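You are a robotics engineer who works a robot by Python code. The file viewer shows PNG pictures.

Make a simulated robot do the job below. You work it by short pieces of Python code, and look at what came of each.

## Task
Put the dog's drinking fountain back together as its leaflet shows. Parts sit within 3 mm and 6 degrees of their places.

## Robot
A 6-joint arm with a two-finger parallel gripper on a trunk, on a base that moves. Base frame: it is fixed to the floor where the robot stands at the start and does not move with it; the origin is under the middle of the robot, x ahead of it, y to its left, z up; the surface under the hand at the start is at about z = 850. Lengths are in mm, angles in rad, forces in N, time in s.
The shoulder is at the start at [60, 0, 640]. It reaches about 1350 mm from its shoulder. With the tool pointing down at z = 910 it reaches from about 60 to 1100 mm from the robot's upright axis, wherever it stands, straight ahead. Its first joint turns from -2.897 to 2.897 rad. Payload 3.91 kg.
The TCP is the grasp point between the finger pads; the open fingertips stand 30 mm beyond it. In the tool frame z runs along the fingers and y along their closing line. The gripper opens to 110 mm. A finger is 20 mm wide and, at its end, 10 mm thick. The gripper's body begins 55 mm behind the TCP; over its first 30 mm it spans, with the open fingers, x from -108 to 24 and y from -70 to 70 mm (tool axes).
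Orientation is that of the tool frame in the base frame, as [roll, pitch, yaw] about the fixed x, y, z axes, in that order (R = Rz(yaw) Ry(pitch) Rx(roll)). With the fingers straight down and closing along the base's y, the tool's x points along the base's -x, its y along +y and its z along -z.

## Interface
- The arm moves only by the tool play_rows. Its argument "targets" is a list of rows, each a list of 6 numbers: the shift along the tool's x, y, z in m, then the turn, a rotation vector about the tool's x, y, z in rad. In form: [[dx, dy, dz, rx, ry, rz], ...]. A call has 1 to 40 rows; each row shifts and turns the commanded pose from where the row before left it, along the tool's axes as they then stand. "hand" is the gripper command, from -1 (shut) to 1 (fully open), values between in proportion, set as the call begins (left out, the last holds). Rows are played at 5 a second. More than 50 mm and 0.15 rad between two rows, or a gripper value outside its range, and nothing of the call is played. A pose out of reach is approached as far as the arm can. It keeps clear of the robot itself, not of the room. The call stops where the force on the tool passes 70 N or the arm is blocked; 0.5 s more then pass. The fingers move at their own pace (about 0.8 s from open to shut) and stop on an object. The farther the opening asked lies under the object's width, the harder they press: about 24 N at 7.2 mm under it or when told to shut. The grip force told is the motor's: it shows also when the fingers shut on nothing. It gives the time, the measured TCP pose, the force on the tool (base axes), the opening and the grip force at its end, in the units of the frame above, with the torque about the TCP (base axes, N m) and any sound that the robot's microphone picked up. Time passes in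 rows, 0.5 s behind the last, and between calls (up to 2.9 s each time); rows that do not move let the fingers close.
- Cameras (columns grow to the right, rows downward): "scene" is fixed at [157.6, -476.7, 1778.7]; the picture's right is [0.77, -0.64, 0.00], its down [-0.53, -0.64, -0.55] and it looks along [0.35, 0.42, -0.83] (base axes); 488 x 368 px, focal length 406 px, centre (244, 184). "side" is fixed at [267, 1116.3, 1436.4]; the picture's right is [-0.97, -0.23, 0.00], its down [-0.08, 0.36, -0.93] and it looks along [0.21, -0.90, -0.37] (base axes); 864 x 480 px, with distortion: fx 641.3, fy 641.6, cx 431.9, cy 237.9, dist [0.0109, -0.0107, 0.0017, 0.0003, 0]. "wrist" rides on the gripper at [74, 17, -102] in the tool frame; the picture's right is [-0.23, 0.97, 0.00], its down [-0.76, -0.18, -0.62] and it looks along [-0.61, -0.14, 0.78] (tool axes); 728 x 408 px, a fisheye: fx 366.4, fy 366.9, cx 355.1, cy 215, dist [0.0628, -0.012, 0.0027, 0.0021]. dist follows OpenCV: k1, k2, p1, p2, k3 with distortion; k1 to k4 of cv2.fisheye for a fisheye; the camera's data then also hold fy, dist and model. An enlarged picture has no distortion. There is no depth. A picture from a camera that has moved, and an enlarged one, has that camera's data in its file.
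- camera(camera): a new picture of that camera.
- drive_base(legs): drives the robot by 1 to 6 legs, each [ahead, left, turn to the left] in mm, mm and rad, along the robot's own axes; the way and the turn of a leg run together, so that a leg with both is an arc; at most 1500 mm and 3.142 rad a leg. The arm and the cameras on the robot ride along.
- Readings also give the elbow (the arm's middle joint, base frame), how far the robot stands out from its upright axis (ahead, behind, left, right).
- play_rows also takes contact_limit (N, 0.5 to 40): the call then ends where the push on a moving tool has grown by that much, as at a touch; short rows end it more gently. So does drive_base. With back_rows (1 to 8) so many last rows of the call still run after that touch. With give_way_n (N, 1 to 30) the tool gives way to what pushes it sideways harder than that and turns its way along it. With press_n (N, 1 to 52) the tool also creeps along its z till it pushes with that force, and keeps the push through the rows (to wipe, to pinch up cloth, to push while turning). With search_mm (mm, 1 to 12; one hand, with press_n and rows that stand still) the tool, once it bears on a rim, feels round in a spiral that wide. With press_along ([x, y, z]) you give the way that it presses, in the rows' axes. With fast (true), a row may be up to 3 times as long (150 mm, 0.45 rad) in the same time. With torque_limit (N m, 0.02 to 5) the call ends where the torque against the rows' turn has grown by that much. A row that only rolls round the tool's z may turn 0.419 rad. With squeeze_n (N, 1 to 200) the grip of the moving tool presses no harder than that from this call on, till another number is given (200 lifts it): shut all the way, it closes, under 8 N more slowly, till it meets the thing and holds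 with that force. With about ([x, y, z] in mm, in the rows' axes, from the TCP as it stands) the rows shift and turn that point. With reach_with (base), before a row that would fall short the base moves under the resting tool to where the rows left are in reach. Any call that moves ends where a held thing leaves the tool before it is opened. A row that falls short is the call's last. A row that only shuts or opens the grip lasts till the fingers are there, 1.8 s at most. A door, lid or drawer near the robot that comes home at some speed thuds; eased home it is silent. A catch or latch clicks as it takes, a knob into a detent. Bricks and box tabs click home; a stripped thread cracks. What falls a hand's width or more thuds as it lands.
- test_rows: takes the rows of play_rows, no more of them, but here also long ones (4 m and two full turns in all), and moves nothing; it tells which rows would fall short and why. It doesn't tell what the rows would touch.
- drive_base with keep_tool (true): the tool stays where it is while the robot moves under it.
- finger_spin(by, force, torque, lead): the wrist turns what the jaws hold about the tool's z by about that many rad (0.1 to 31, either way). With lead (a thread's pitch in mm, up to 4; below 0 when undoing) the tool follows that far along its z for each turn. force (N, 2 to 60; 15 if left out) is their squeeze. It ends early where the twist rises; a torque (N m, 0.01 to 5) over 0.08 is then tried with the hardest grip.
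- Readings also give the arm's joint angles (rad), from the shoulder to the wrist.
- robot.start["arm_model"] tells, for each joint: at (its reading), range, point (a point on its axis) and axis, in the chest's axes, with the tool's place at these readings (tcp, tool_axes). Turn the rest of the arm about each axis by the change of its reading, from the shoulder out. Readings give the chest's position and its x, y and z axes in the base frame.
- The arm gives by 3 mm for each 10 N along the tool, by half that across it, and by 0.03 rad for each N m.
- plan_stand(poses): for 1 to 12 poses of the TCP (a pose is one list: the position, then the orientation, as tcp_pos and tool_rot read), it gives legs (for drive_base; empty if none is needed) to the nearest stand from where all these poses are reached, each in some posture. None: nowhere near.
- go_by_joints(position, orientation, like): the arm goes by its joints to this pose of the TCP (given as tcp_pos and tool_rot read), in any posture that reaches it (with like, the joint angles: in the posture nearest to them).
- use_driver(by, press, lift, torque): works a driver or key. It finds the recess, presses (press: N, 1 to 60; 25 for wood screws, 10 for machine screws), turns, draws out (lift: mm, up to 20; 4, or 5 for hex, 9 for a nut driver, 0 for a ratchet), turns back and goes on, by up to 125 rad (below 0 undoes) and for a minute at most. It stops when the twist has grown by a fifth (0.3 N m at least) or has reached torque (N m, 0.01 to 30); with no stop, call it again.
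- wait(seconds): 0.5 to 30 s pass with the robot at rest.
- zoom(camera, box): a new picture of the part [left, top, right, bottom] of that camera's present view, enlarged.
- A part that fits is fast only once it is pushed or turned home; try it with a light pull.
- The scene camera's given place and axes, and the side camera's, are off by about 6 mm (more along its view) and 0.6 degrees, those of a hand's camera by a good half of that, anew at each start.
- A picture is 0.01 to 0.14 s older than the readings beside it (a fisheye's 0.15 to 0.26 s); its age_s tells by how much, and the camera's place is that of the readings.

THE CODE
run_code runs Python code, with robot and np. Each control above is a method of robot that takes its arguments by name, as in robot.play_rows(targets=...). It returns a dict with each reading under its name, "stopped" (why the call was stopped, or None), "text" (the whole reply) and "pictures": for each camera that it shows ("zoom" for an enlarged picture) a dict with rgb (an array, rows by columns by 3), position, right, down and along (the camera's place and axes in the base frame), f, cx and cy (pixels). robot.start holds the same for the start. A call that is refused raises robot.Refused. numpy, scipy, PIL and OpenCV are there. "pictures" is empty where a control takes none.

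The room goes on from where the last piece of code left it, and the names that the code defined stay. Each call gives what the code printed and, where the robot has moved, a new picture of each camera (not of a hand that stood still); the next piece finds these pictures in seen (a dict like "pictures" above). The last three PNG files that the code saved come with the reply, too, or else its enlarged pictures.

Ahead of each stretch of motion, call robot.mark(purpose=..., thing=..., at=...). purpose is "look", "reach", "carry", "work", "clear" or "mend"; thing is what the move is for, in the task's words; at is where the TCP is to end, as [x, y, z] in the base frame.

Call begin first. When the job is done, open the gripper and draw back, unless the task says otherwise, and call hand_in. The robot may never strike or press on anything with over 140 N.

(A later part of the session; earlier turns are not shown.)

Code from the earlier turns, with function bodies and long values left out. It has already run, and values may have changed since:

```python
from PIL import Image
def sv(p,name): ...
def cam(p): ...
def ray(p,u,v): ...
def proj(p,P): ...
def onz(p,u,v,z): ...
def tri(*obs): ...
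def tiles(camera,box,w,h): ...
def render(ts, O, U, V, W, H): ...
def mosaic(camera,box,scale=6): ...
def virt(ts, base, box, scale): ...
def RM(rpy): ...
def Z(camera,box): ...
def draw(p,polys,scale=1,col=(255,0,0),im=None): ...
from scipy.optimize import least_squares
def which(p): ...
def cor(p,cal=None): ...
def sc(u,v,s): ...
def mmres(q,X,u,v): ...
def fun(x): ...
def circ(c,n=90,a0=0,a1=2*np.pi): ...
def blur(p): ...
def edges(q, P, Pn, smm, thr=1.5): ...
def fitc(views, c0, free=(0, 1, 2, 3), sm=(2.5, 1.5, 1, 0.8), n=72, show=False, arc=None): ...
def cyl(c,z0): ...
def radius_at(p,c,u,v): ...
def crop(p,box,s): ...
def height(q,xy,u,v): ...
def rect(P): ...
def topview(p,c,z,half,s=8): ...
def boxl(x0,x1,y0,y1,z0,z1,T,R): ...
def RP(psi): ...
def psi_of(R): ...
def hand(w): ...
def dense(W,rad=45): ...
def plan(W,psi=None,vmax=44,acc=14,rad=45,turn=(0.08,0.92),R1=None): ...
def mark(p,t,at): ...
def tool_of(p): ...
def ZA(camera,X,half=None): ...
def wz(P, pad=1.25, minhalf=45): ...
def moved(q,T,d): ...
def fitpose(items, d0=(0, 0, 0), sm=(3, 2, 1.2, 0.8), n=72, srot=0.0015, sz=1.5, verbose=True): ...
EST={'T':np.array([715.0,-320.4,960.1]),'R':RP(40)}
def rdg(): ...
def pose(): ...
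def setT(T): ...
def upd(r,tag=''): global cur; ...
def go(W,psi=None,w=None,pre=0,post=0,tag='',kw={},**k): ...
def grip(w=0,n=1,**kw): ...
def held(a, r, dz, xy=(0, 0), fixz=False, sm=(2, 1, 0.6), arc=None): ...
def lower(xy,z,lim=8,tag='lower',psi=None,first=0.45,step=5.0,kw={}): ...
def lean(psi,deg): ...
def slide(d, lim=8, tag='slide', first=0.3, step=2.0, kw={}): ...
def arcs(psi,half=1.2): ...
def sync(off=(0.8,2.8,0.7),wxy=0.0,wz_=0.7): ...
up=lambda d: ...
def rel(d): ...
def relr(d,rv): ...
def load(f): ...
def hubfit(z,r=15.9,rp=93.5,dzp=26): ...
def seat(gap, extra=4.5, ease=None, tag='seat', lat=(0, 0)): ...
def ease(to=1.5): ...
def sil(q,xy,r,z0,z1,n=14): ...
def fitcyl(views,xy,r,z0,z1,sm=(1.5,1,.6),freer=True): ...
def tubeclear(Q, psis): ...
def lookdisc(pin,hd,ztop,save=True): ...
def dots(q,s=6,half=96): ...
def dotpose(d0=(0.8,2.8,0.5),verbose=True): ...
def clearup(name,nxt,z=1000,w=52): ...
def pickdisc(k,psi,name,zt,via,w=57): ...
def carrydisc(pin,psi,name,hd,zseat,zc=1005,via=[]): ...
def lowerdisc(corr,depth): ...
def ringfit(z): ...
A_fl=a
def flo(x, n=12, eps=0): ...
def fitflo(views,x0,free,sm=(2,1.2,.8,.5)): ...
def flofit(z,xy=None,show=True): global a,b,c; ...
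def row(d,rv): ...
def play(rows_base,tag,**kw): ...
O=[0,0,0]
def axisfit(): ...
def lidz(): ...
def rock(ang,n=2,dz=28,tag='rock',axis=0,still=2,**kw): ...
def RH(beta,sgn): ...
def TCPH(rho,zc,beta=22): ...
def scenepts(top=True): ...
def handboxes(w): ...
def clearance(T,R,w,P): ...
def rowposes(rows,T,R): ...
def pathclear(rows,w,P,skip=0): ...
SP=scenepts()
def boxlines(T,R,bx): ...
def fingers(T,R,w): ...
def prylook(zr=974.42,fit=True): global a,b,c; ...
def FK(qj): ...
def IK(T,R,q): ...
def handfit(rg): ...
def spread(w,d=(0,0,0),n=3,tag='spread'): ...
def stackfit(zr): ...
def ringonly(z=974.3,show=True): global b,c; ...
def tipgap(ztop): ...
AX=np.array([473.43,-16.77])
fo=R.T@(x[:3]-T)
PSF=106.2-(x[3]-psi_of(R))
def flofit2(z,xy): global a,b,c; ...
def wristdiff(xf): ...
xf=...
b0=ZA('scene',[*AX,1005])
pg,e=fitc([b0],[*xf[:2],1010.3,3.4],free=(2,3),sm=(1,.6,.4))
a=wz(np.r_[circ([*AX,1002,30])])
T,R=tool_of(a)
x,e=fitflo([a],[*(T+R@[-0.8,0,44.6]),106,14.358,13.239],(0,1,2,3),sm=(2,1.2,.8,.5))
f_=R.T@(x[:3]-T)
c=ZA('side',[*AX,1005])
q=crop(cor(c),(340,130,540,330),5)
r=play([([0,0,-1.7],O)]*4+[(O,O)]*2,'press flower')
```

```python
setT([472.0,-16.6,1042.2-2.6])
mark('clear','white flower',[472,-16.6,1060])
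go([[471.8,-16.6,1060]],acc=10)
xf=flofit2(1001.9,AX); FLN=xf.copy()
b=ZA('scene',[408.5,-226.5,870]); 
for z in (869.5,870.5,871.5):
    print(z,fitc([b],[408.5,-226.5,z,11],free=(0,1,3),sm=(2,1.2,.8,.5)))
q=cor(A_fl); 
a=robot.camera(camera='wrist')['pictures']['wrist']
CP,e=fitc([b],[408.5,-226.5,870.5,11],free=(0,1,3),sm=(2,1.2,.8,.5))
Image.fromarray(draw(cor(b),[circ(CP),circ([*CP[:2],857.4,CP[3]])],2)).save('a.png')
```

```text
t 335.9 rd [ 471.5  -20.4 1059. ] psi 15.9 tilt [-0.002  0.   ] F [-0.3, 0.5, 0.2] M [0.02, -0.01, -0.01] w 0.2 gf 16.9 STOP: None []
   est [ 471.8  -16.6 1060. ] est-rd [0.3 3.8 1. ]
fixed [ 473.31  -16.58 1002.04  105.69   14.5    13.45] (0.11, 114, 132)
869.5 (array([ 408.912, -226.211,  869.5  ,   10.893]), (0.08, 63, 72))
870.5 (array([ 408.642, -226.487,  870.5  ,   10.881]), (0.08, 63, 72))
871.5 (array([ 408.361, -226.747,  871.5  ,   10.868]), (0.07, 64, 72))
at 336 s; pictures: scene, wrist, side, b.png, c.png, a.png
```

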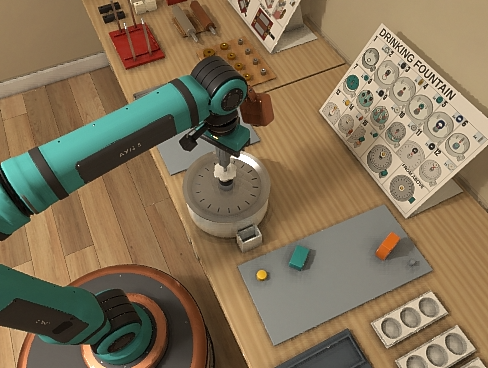

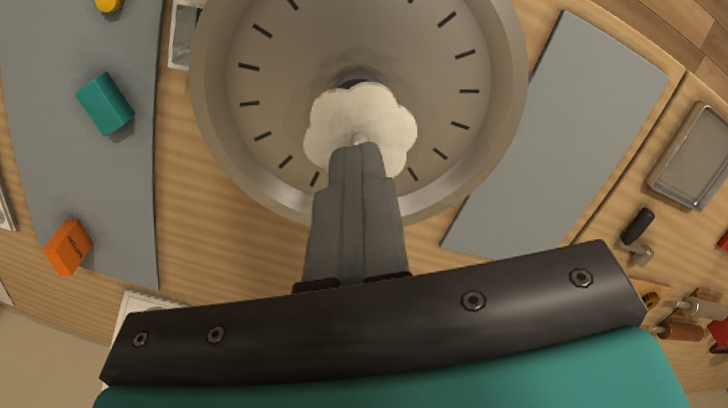

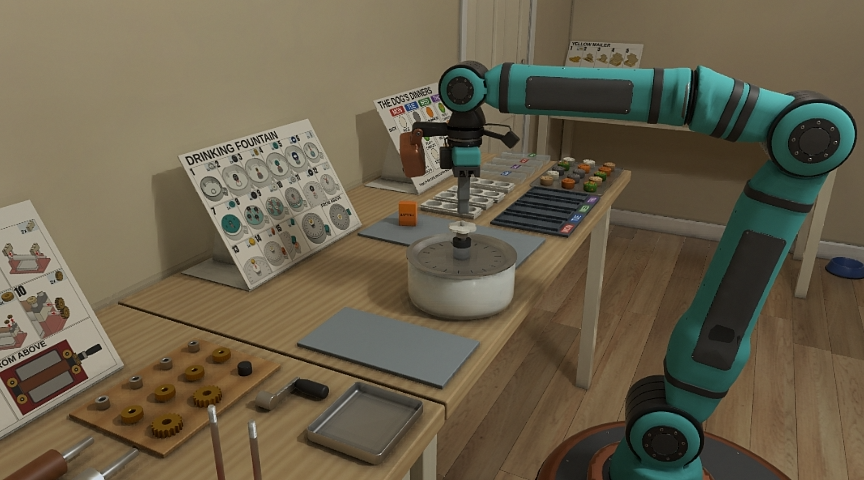

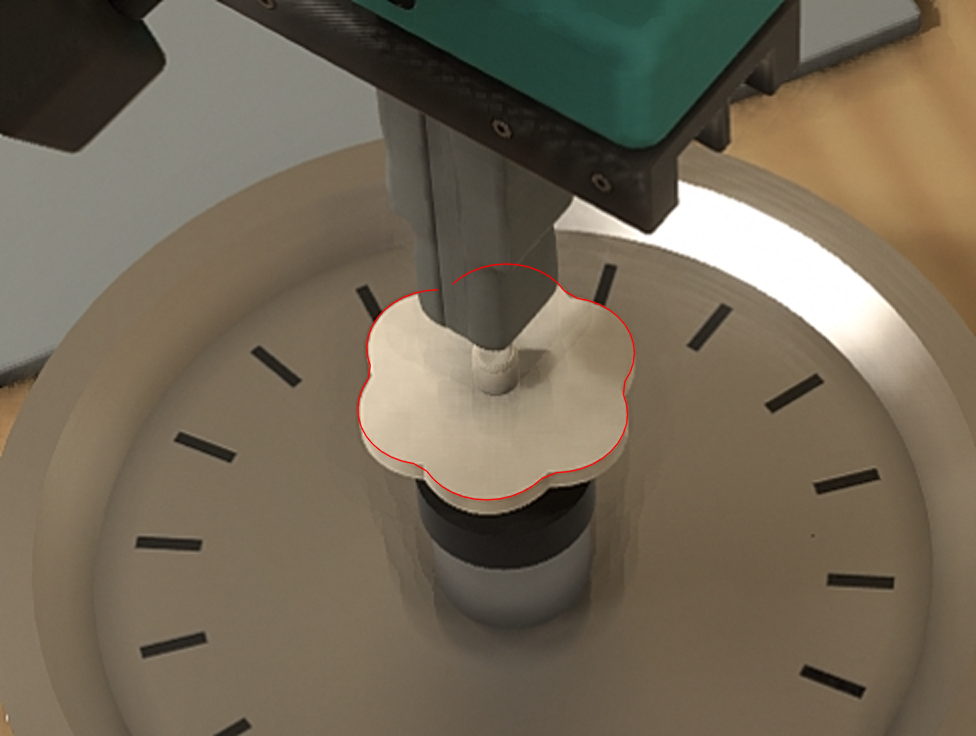

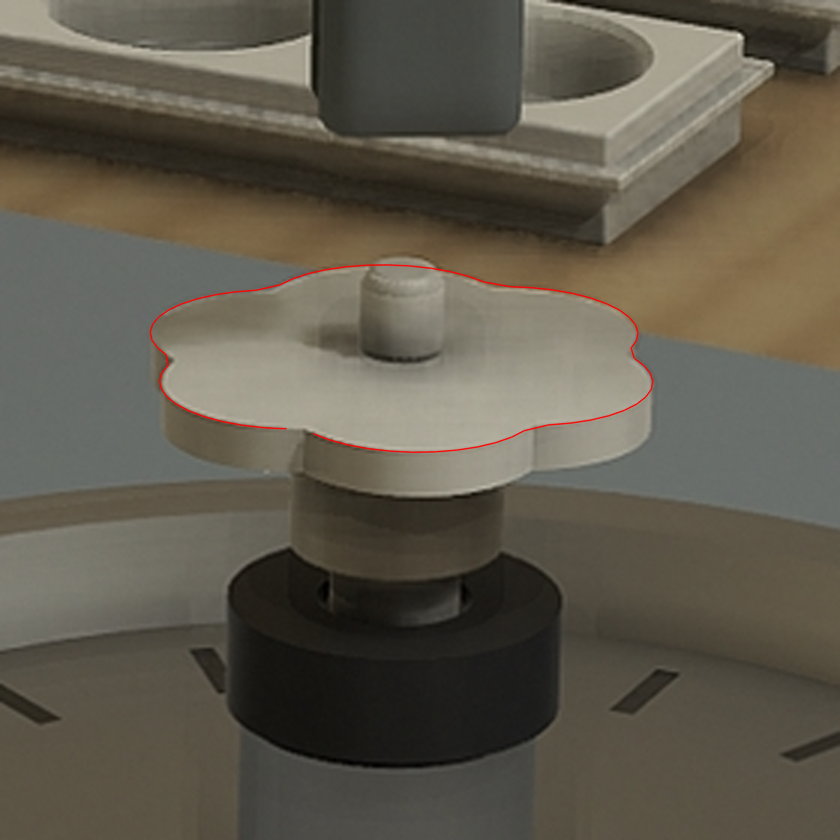

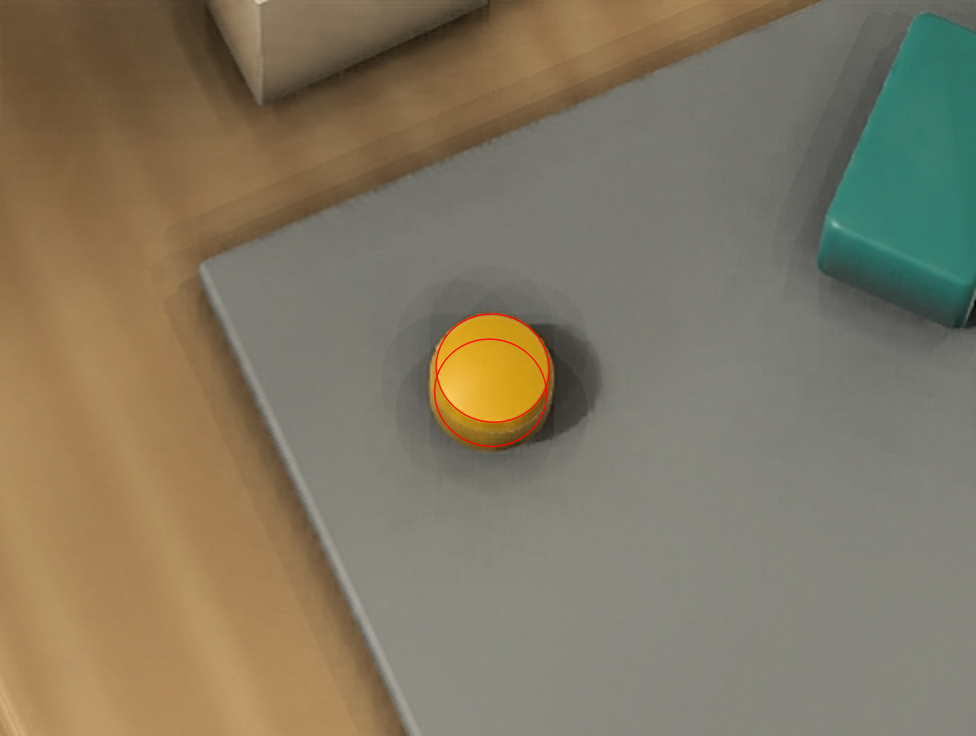

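```python
CPX=np.array([408.7,-226.4])
mark('reach','yellow cap',[*CPX,890])
W=[[450,-90,1062],[*CPX,1000],[*CPX,890]]
rows,Q=plan(W,psi=16,rad=50); print(pathclear(rows,42,SP))
go(W,psi=16,w=42,post=1,rad=50)
a=wz(circ([*CPX,870,17])); A_cap=a; T,R=tool_of(a)
co,e=held(a,10.88,20.3,sm=(2,1.2,.8,.5)); print('cap in tool',co,e)
Image.fromarray(draw(cor(a),[circ([*(T+R@co),10.88])])).save('a.png')
A_box=wz(np.array([[415,-120,899],[475,-120,899],[470,-165,852],[410,-160,852]])); sv(A_box,'b.png')
```

```text
{'tipA': np.float64(20.6), 'tipB': np.float64(27.7), 'finA': np.float64(49.0), 'finB': np.float64(53.3), 'body': np.float64(26.3), 'housing': np.float64(29.6), 'cam': np.float64(113.7), 'wrist': np.float64(82.6)}
 t 338.6 rd [ 407.9 -232.3  889.4] psi 15.8 tilt [-0.003 -0.001] F [-0.6, 0.7, 1.0] M [-0.01, 0.02, 0.02] w 41.9 gf 0.1 STOP: None []
   est [ 408.7 -226.4  890. ] est-rd [0.8 5.9 0.6]
cap in tool [-0.535  1.176 21.991] (0.1, 70, 71)
at 339 s; pictures: scene, wrist, side, a.png, b.png
```

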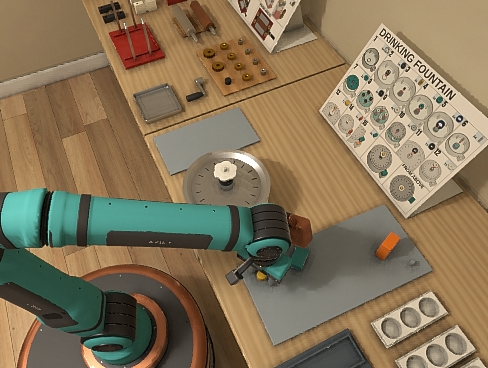

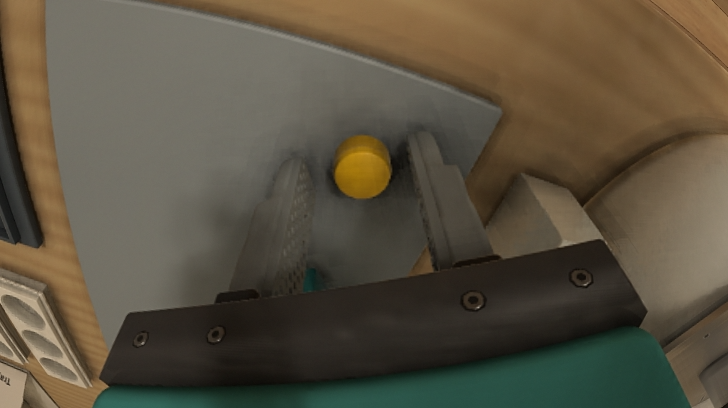

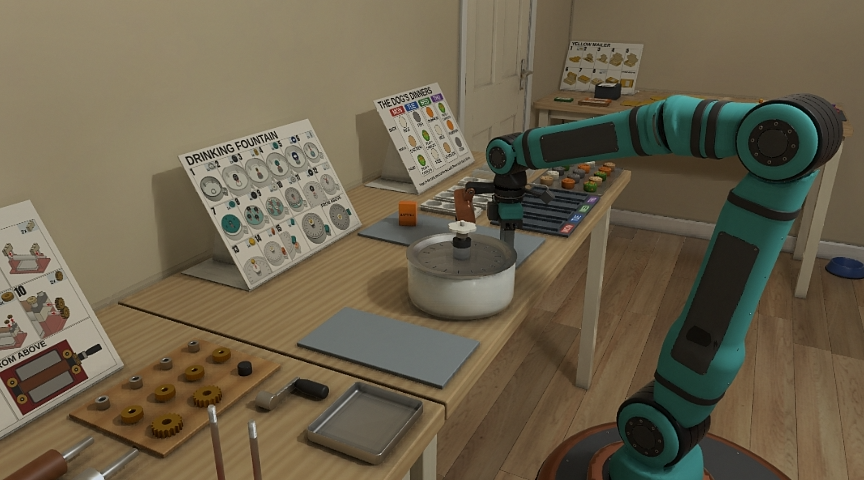

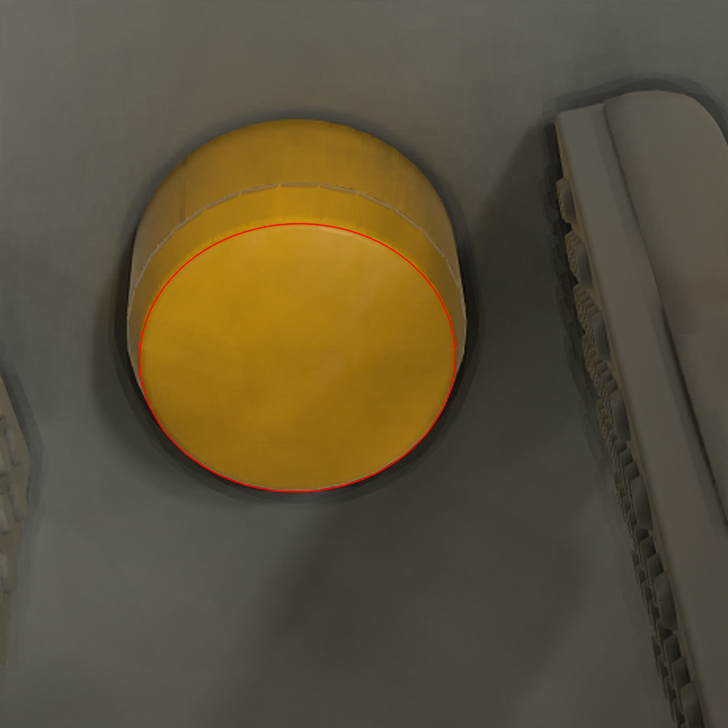

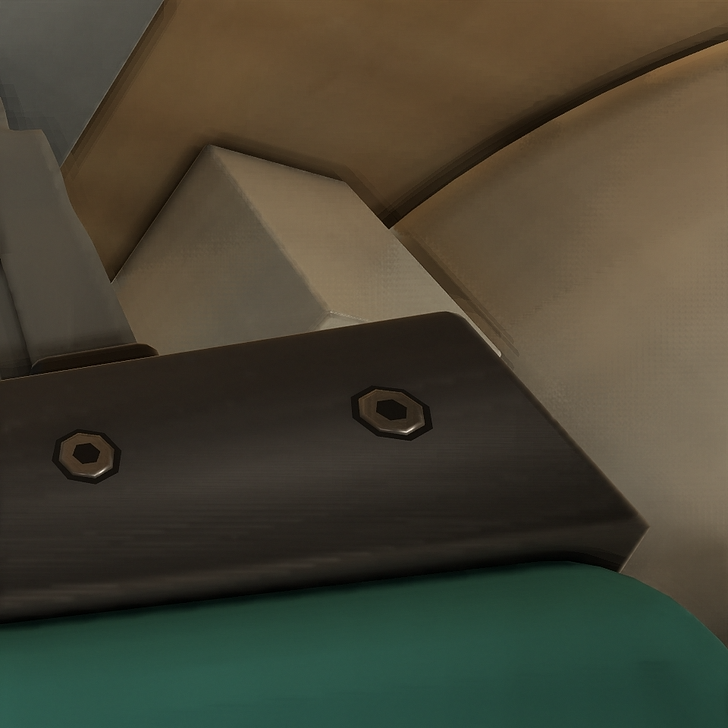

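```python
grip(0)
a=wz(circ([*CPX,870,17])); T,R=tool_of(a)
co,e=held(a,10.88,22,sm=(2,1.2,.8,.5)); print('cap in tool',co,e)
setT([408.5,-227.6,890.5])
PEG=np.array([473.33,-16.7])
off=(RP(16)@co)[:2]; zh=1016+(890.5-857.4)
tgt=[*(PEG-off+[0,-0.7]),zh]
mark('carry','yellow cap',[*(PEG-off),zh-13])
go([[*CPX,990],[445,-110,zh+16],[*tgt[:2],zh+16],tgt],psi=16,post=2,rad=55)
def capfit(z,xy):
    global a,b,c
    b=ZA('scene',[*AX,1015]); c=ZA('side',[*AX,1010]); best=None
    a=wz(np.r_[circ([*AX,z,16]),circ([*AX,1002,30])]); T,R=tool_of(a)
    c_,e=held(a,10.88,co[2],xy=co[:2],sm=(1.5,.8,.5)); print('cap in tool',c_.round(2),e)
    for dx in (-2,0,2):
      for dy in (-2,0,2):
        cp,e=fitc([b,c],[xy[0]+dx,xy[1]+dy,z,10.88],free=(0,1,2),sm=(1.5,1,.6,.4),n=100)
        if best is None or e[1]>best[1][1]: best=(cp,e)
    cp,e=best; print('cap top',cp.round(2),e)
    cy,e=fitcyl([b,c],cp[:2],12,cp[2]-10.5,cp[2]-4,sm=(1,.6,.4)); print('cap side',cy.round(2),e)
    best=None
    for dx,dy in ((0,0),(1.5,0),(-1.5,0),(0,1.5),(0,-1.5)):
        x0=T+R@np.r_[c_[:2]+[dx,dy],c_[2]-1.0+cp[2]-1002]+np.r_[PEG-cp[:2],0]
        xw,e=fitflo([a],[*x0,105.8,14.358,13.239],(0,1,3),sm=(1.5,.8,.5))
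        if best is None or e[1]>best[1][1]: best=(xw,e)
    xw,e=best; print('flower-cap (wrist)',(xw[:3]-T-R@c_).round(2),e)
    Image.fromarray(draw(cor(a),[circ([*(T+R@c_),10.88]),flo(xw)])).save('a.png')
    Image.fromarray(draw(cor(b),[circ(cp)],2)).save('b.png')
    q=crop(cor(c),(320,130,540,350),4); Image.fromarray(draw(q,[circ(cp),circ([*cp[:2],cp[2]-12.6,12])])).save('c.png')
    return cp
cp=capfit(1028.6,PEG)
```

```text
grip t 339.4 rd [ 408.  -232.   889.3] psi 15.8 tilt [-0.005 -0.001] F [-0.4, 0.4, -0.4] M [-0.01, -0.02, -0.01] w 23.0 gf 23.8 STOP: None ['mean force: [-0.12, 0.3, -0.02]']
cap in tool [8.394 1.567 8.611] (0.14, 64, 69)
 t 342.2 rd [ 482.7  -19.6 1048. ] psi 16.0 tilt [0.001 0.002] F [0.1, -0.4, 0.1] M [-0.01, -0.02, 0.01] w 23.0 gf 23.9 STOP: None ['mean force: [-0.06, 0.24, -0.56]']
   est [ 481.83  -16.59 1049.1 ] est-rd [-0.87  3.01  1.1 ]
cap in tool [7.95 1.49 9.37] (0.17, 64, 72)
cap top [ 470.62  -14.79 1028.28   10.88] (0.3, 86, 147)
cap side [471.24 -14.45  12.4 ] (0.09, 39)
flower-cap (wrist) [  3.27  -0.19 -25.28] (0.14, 14, 17)
at 342 s; pictures: scene, wrist, side, a.png, b.png, c.png
```

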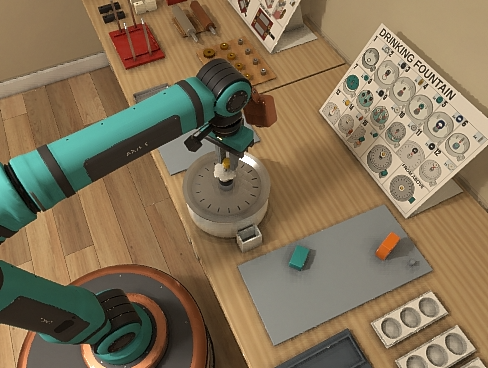

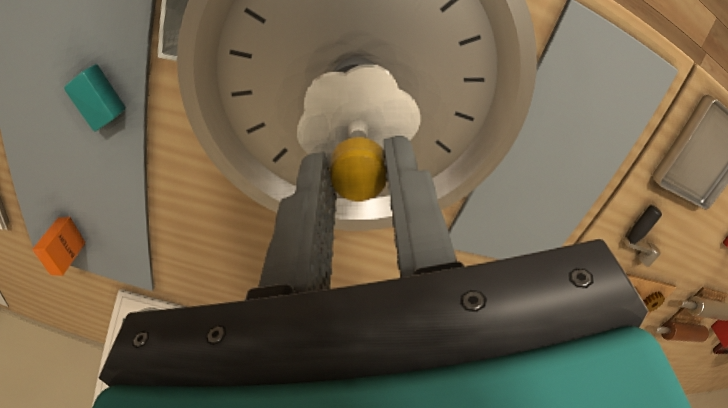

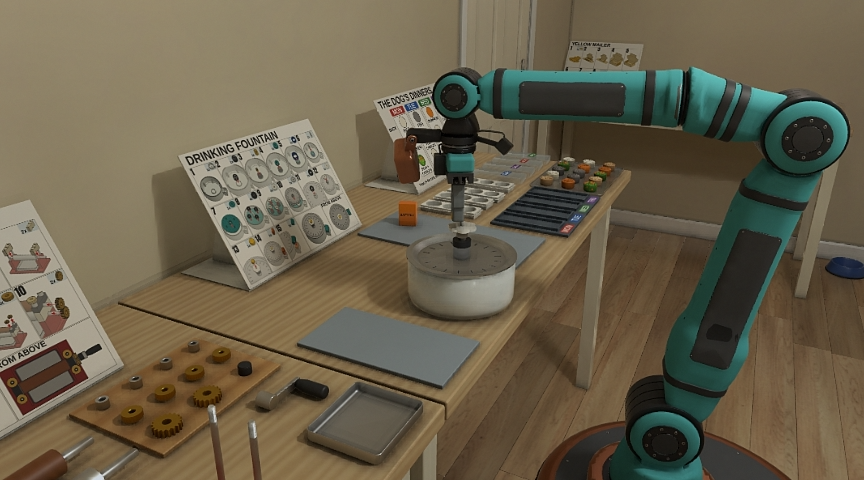

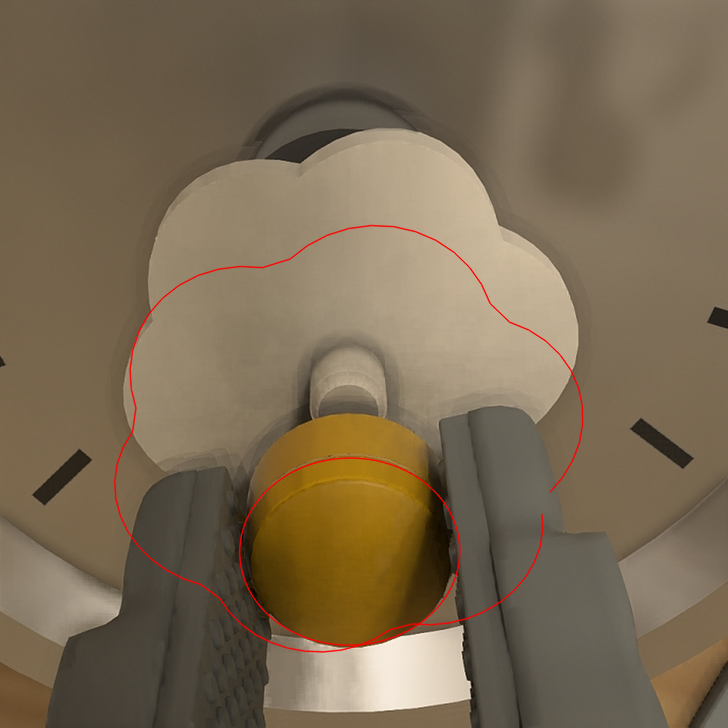

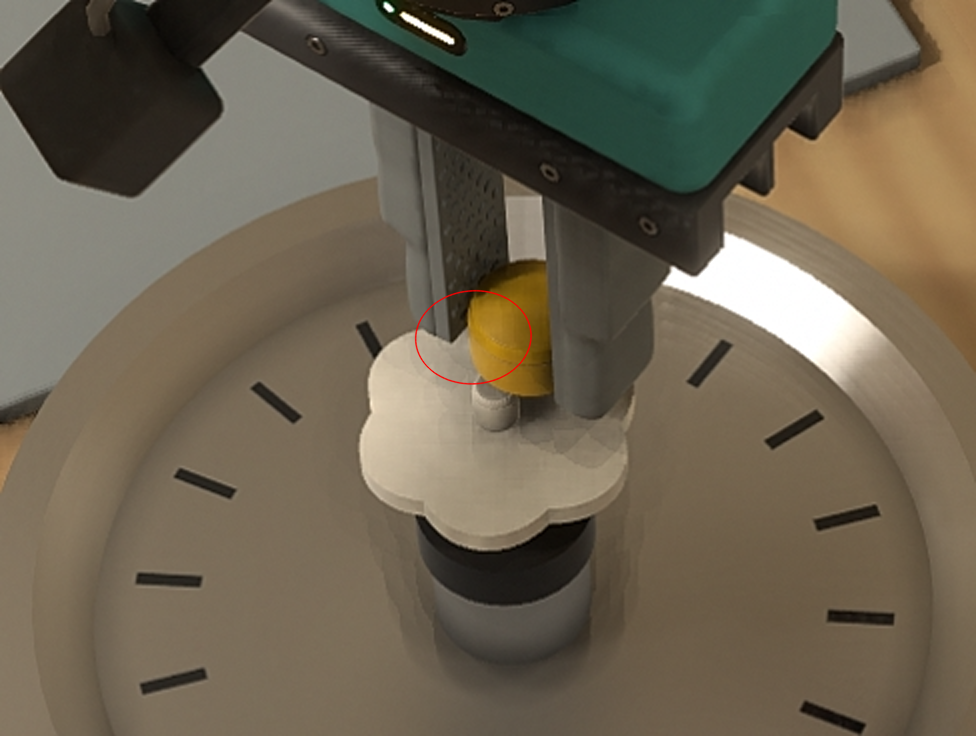

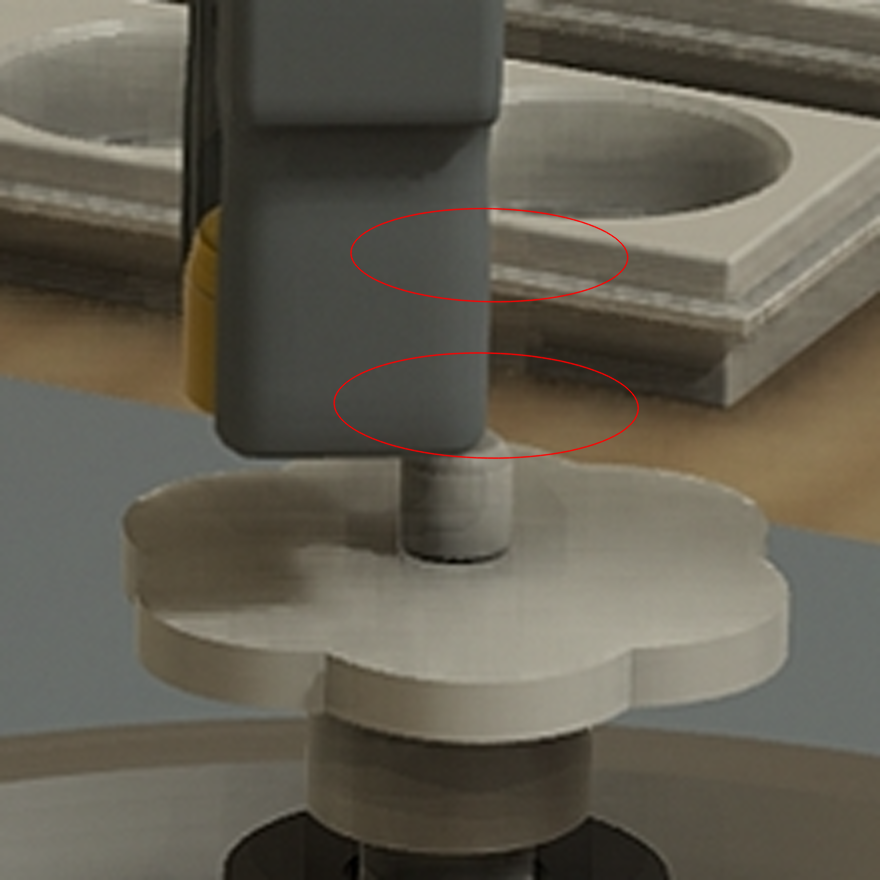

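```python
co=np.array([-0.5,0.0,22.0])
def capfit(z,xy):
    global a,b,c
    b=ZA('scene',[*AX,1015]); c=ZA('side',[*AX,1010]); best=None
    a=wz(np.r_[circ([*xy,z,16]),circ([*AX,1002,30])]); T,R=tool_of(a)
    c_,e=held(a,10.88,22.0,xy=co[:2],fixz=True,sm=(.8,.5,.4)); print('cap in tool',c_.round(2),e)
    for dx in (-1.5,0,1.5):
      for dy in (-1.5,0,1.5):
        cp,e=fitc([(b,np.radians(60),np.radians(250))],[xy[0]+dx,xy[1]+dy,z,10.88],free=(0,1),sm=(1,.6,.4),n=100)
        if best is None or e[1]>best[1][1]: best=(cp,e)
    cp,e=best; print('cap top (scene, z given)',cp.round(2),e)
    best=None
    for dx,dy in ((0,0),(1.5,0),(-1.5,0),(0,1.5),(0,-1.5)):
        x0=T+R@np.r_[c_[:2]+[dx,dy],20.7+z-1002]+np.r_[PEG-cp[:2],0]
        xw,e=fitflo([a],[*x0,105.8,14.358,13.239],(0,1,2,3),sm=(1.2,.8,.5))
        if best is None or e[1]>best[1][1]: best=(xw,e)
    xw,e=best; dd=xw[:3]-T-R@c_; print('flower-cap (wrist)',dd.round(2),e)
    Image.fromarray(draw(cor(a),[circ([*(T+R@c_),10.88]),flo(xw)])).save('a.png')
    Image.fromarray(draw(cor(b),[circ(cp)],2)).save('b.png')
    q=crop(cor(c),(320,130,540,350),4); Image.fromarray(draw(q,[circ(cp),circ([*cp[:2],cp[2]-12.6,12]),circ([*cp[:2],cp[2]-3,12])])).save('c.png')
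    return cp,dd
cp,dd=capfit(1028.3,[483.5,-16.6])
```

```text
cap in tool [-1.48 -0.39 22.  ] (0.08, 69, 72)
cap top (scene, z given) [ 483.34  -15.7  1028.3    10.88] (0.16, 78, 94)
flower-cap (wrist) [-11.6   -0.8  -24.37] (0.06, 41, 49)
at 342 s; pictures: a.png, b.png, c.png
```

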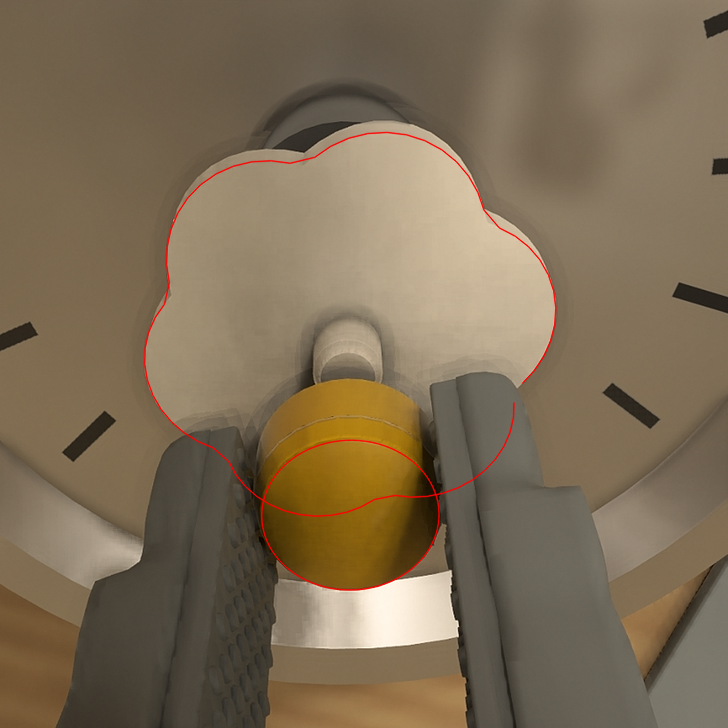

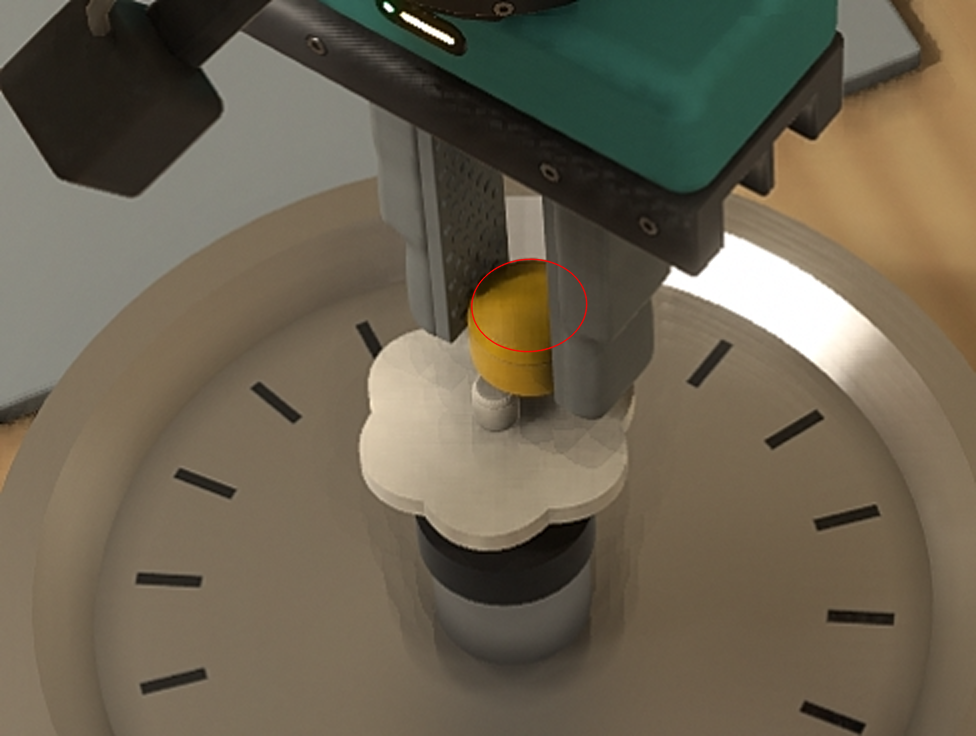

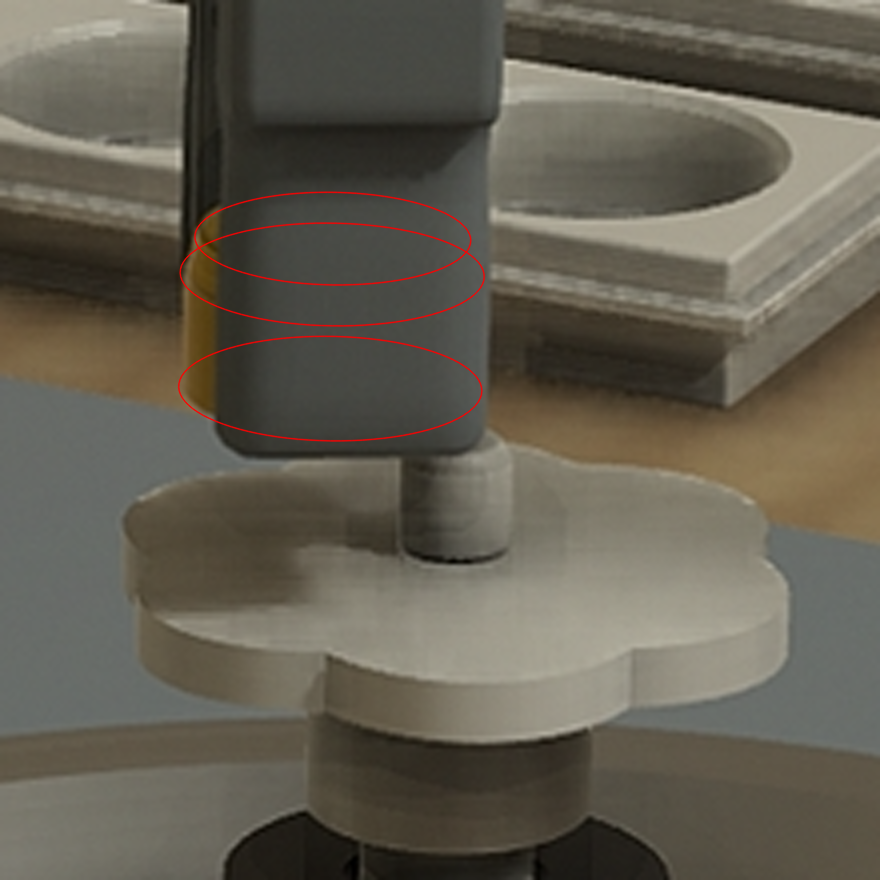

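```python
go([EST['T']+[-10.0,-0.9,-1.0],EST['T']+[-10.0,-0.9,-2.4]],rad=1,post=2)
def capfit2(z,xy):
    global a,b,c
    b=ZA('scene',[*AX,1015]); c=ZA('side',[*AX,1010]); best=None
    a=wz(np.r_[circ([*xy,z,16]),circ([*AX,1002,30])]); T,R=tool_of(a)
    c_,e=held(a,10.72,20.0,xy=(-0.2,-0.1),fixz=True,sm=(.6,.4)); print('cap in tool',c_.round(2),e)
    for dx in (-1,0,1):
      for dy in (-1,0,1):
        x0=T+R@np.r_[c_[:2]+[dx,dy],c_[2]+z-1002]
        xw,e=fitflo([a],[*x0,105.8,14.358,13.239],(0,1,2,3),sm=(1.0,.7,.5))
        if best is None or e[1]>best[1][1]: best=(xw,e)
    xw,e=best; dd=xw[:3]-T-R@c_; print('flower-cap (wrist)',dd.round(2),e)
    z=1002-dd[2]; best=None
    for dx in (-1,0,1):
      for dy in (-1,0,1):
        cp,e=fitc([(b,np.radians(60),np.radians(250))],[xy[0]+dx,xy[1]+dy,z,10.75],free=(0,1),sm=(.8,.6,.4),n=100)
        if best is None or e[1]>best[1][1]: best=(cp,e)
    cp,e=best; print('cap top (scene, z from wrist)',cp.round(2),e)
    Image.fromarray(draw(cor(a),[circ([*(T+R@c_),10.72]),flo(xw)])).save('a.png')
    Image.fromarray(draw(cor(b),[circ(cp)],2)).save('b.png')
    q=crop(cor(c),(320,130,540,350),4); Image.fromarray(draw(q,[circ([*PEG,cp[2],10.75]),circ([*PEG,cp[2]-12.6,11.9])])).save('c.png')
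    return cp,dd
cp,dd=capfit2(1026,PEG)
```

```text
t 343.2 rd [ 472.6  -19.8 1044.3] psi 16.0 tilt [0.001 0.002] F [-1.2, -0.2, 0.2] M [-0.02, 0.02, -0.01] w 23.0 gf 23.7 STOP: None ['mean force: [-0.32, 0.04, -0.26]']
   est [ 471.83  -17.49 1046.7 ] est-rd [-0.77  2.31  2.4 ]
cap in tool [-0.14 -0.17 20.  ] (0.07, 70, 71)
flower-cap (wrist) [ -1.07  -0.21 -22.72] (0.07, 38, 46)
cap top (scene, z from wrist) [ 471.75  -17.63 1024.72   10.75] (0.17, 76, 94)
at 343 s; pictures: scene, wrist, side, a.png, b.png, c.png
```

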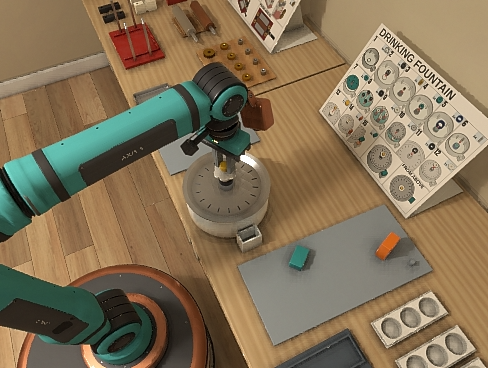

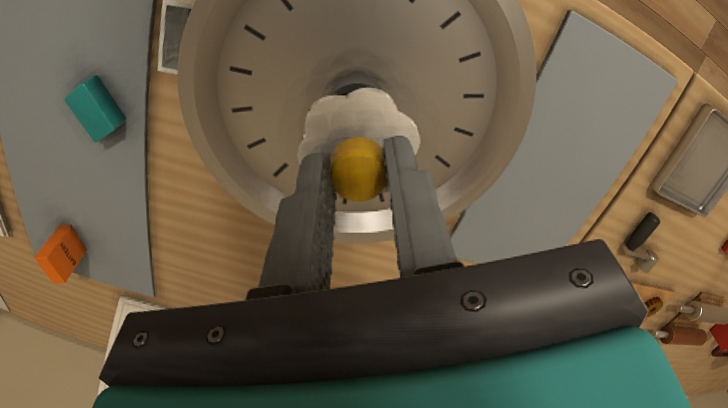

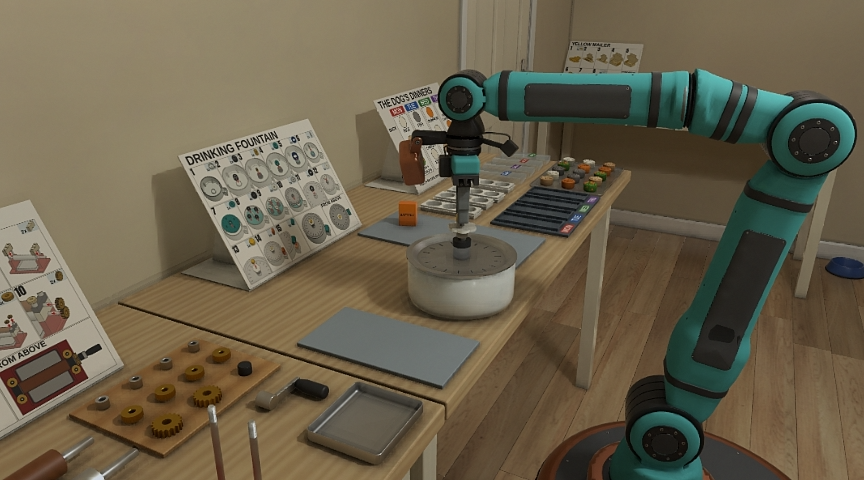

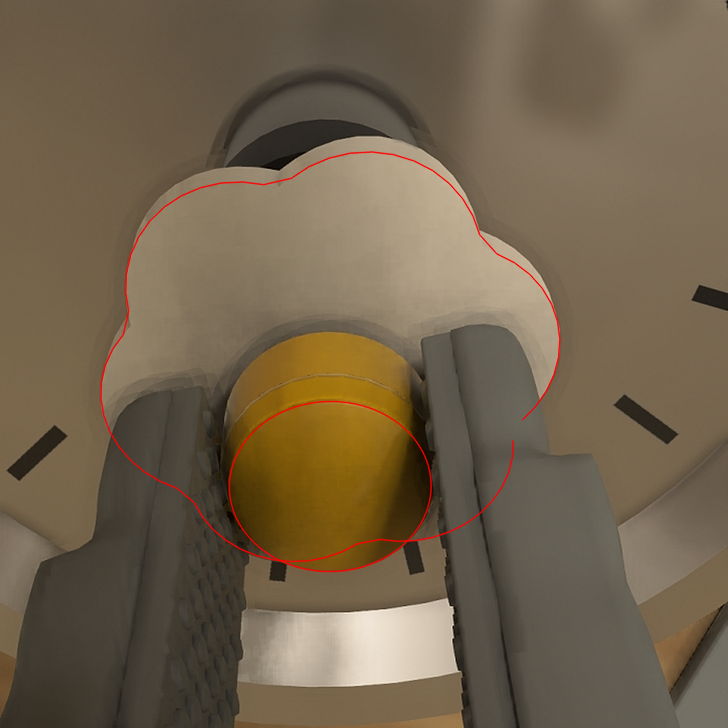

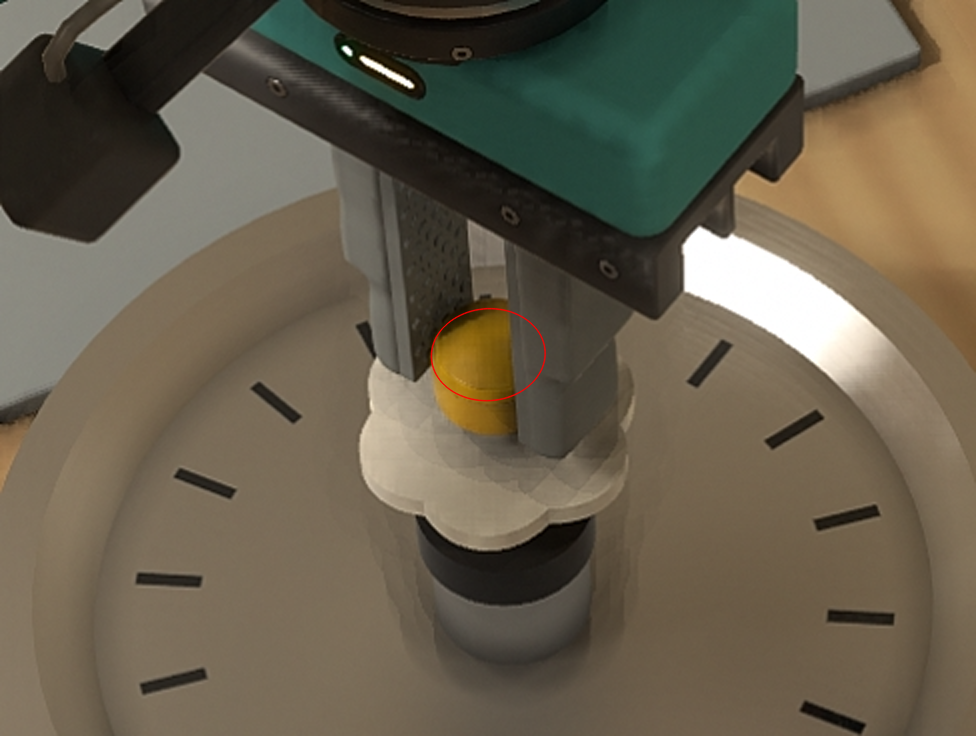

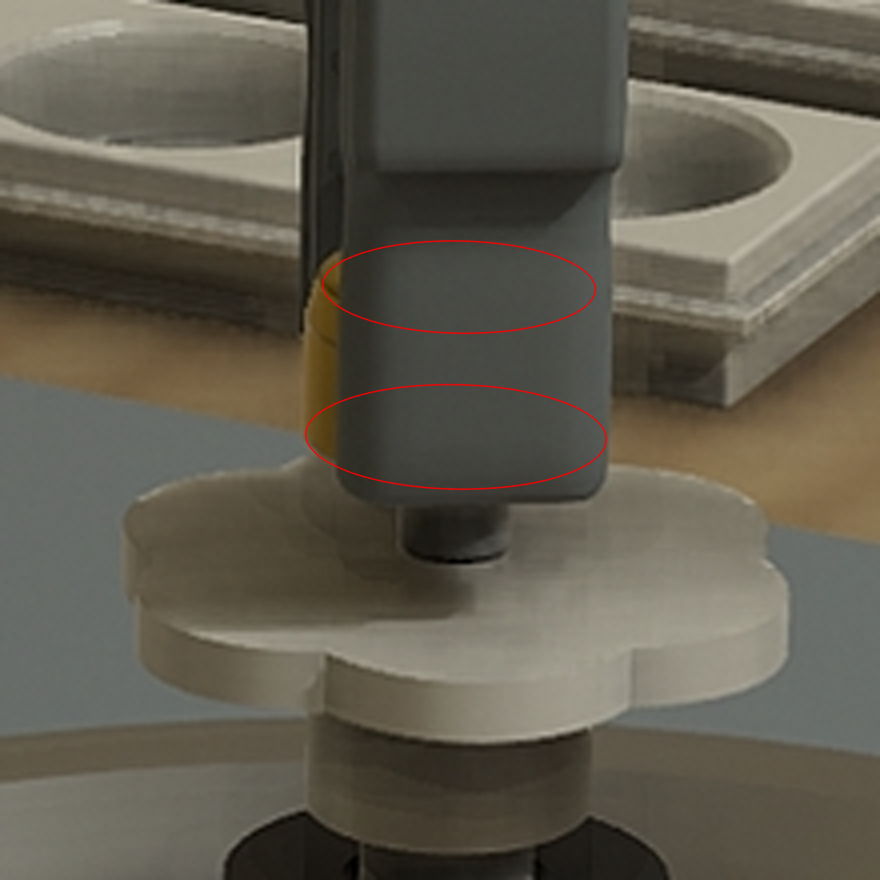

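```python
def yel(p):
    q=dict(p); im=p['rgb'].astype(float); y=np.clip(((im[...,0]+im[...,1])/2-im[...,2])/((im.sum(2)/3)+25)*200,0,255)
    q['rgb']=np.repeat(y[...,None],3,2).astype(np.uint8); return q
def capsil(z0):
    b=ZA('scene',[*AX,1015]); c=ZA('side',[*AX,1010]); qb,qc=cor(yel(b)),cor(yel(c))
    az=np.arctan2(qb['position'][1]-AX[1],qb['position'][0]-AX[0]); azc=np.arctan2(qc['position'][1]-AX[1],qc['position'][0]-AX[0])
    def model(x,eps=0):
        cx,cy,zb,r=x
        bot=circ([cx,cy,zb,r],30,az-1.4+eps,az+0.3+eps)
        top=circ([cx,cy,zb+12.6,r-1.2],20,az-2.9+eps,az-2.0+eps)
        zz=np.linspace(zb+1.5,zb+8,12)+eps*20
        sb=np.stack([np.full(12,cx+r*np.cos(az-np.pi/2)),np.full(12,cy+r*np.sin(az-np.pi/2)),zz],1)
        sc=np.stack([np.full(12,cx+r*np.cos(azc-np.pi/2)),np.full(12,cy+r*np.sin(azc-np.pi/2)),zz],1)
        bc=circ([cx,cy,zb,r],8,azc-1.45+eps,azc-1.0+eps)
        return [(qb,bot),(qb,sb),(qc,sc),(qc,bc),(qb,top)]
    x=np.array([*PEG,z0,11.95])
    for s_ in (1.5,1,.6):
        E=[edges(q,P,P2,s_) for (q,P),(_,P2) in zip(model(x),model(x,.01))]
        f=lambda y:np.concatenate([(((proj(q,P)-e)*nn).sum(1)/ppm)[ok]*(0.3 if i==4 else 1) for i,((q,P),(e,nn,ok,ppm)) in enumerate(zip(model(y),E))]+[[(y[3]-11.95)*3]])
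        s=least_squares(f,x,loss='cauchy',f_scale=.2); x=s.x
    print('cap sil',x.round(2),round(float(np.median(np.abs(s.fun))),2),len(s.fun))
    M=model(x)
    Image.fromarray(draw(crop(cor(b),(170,110,330,270),6),[M[0][1],M[1][1],M[4][1]])).save('b.png'); Image.fromarray(draw(crop(cor(c),(350,160,510,320),6),[M[2][1],M[3][1]])).save('c.png')
    return x
cs=capsil(1012.3)
```

```text
cap sil [ 473.47  -16.81 1012.34   11.73] 0.05 83
at 343 s; pictures: b.png, c.png
```

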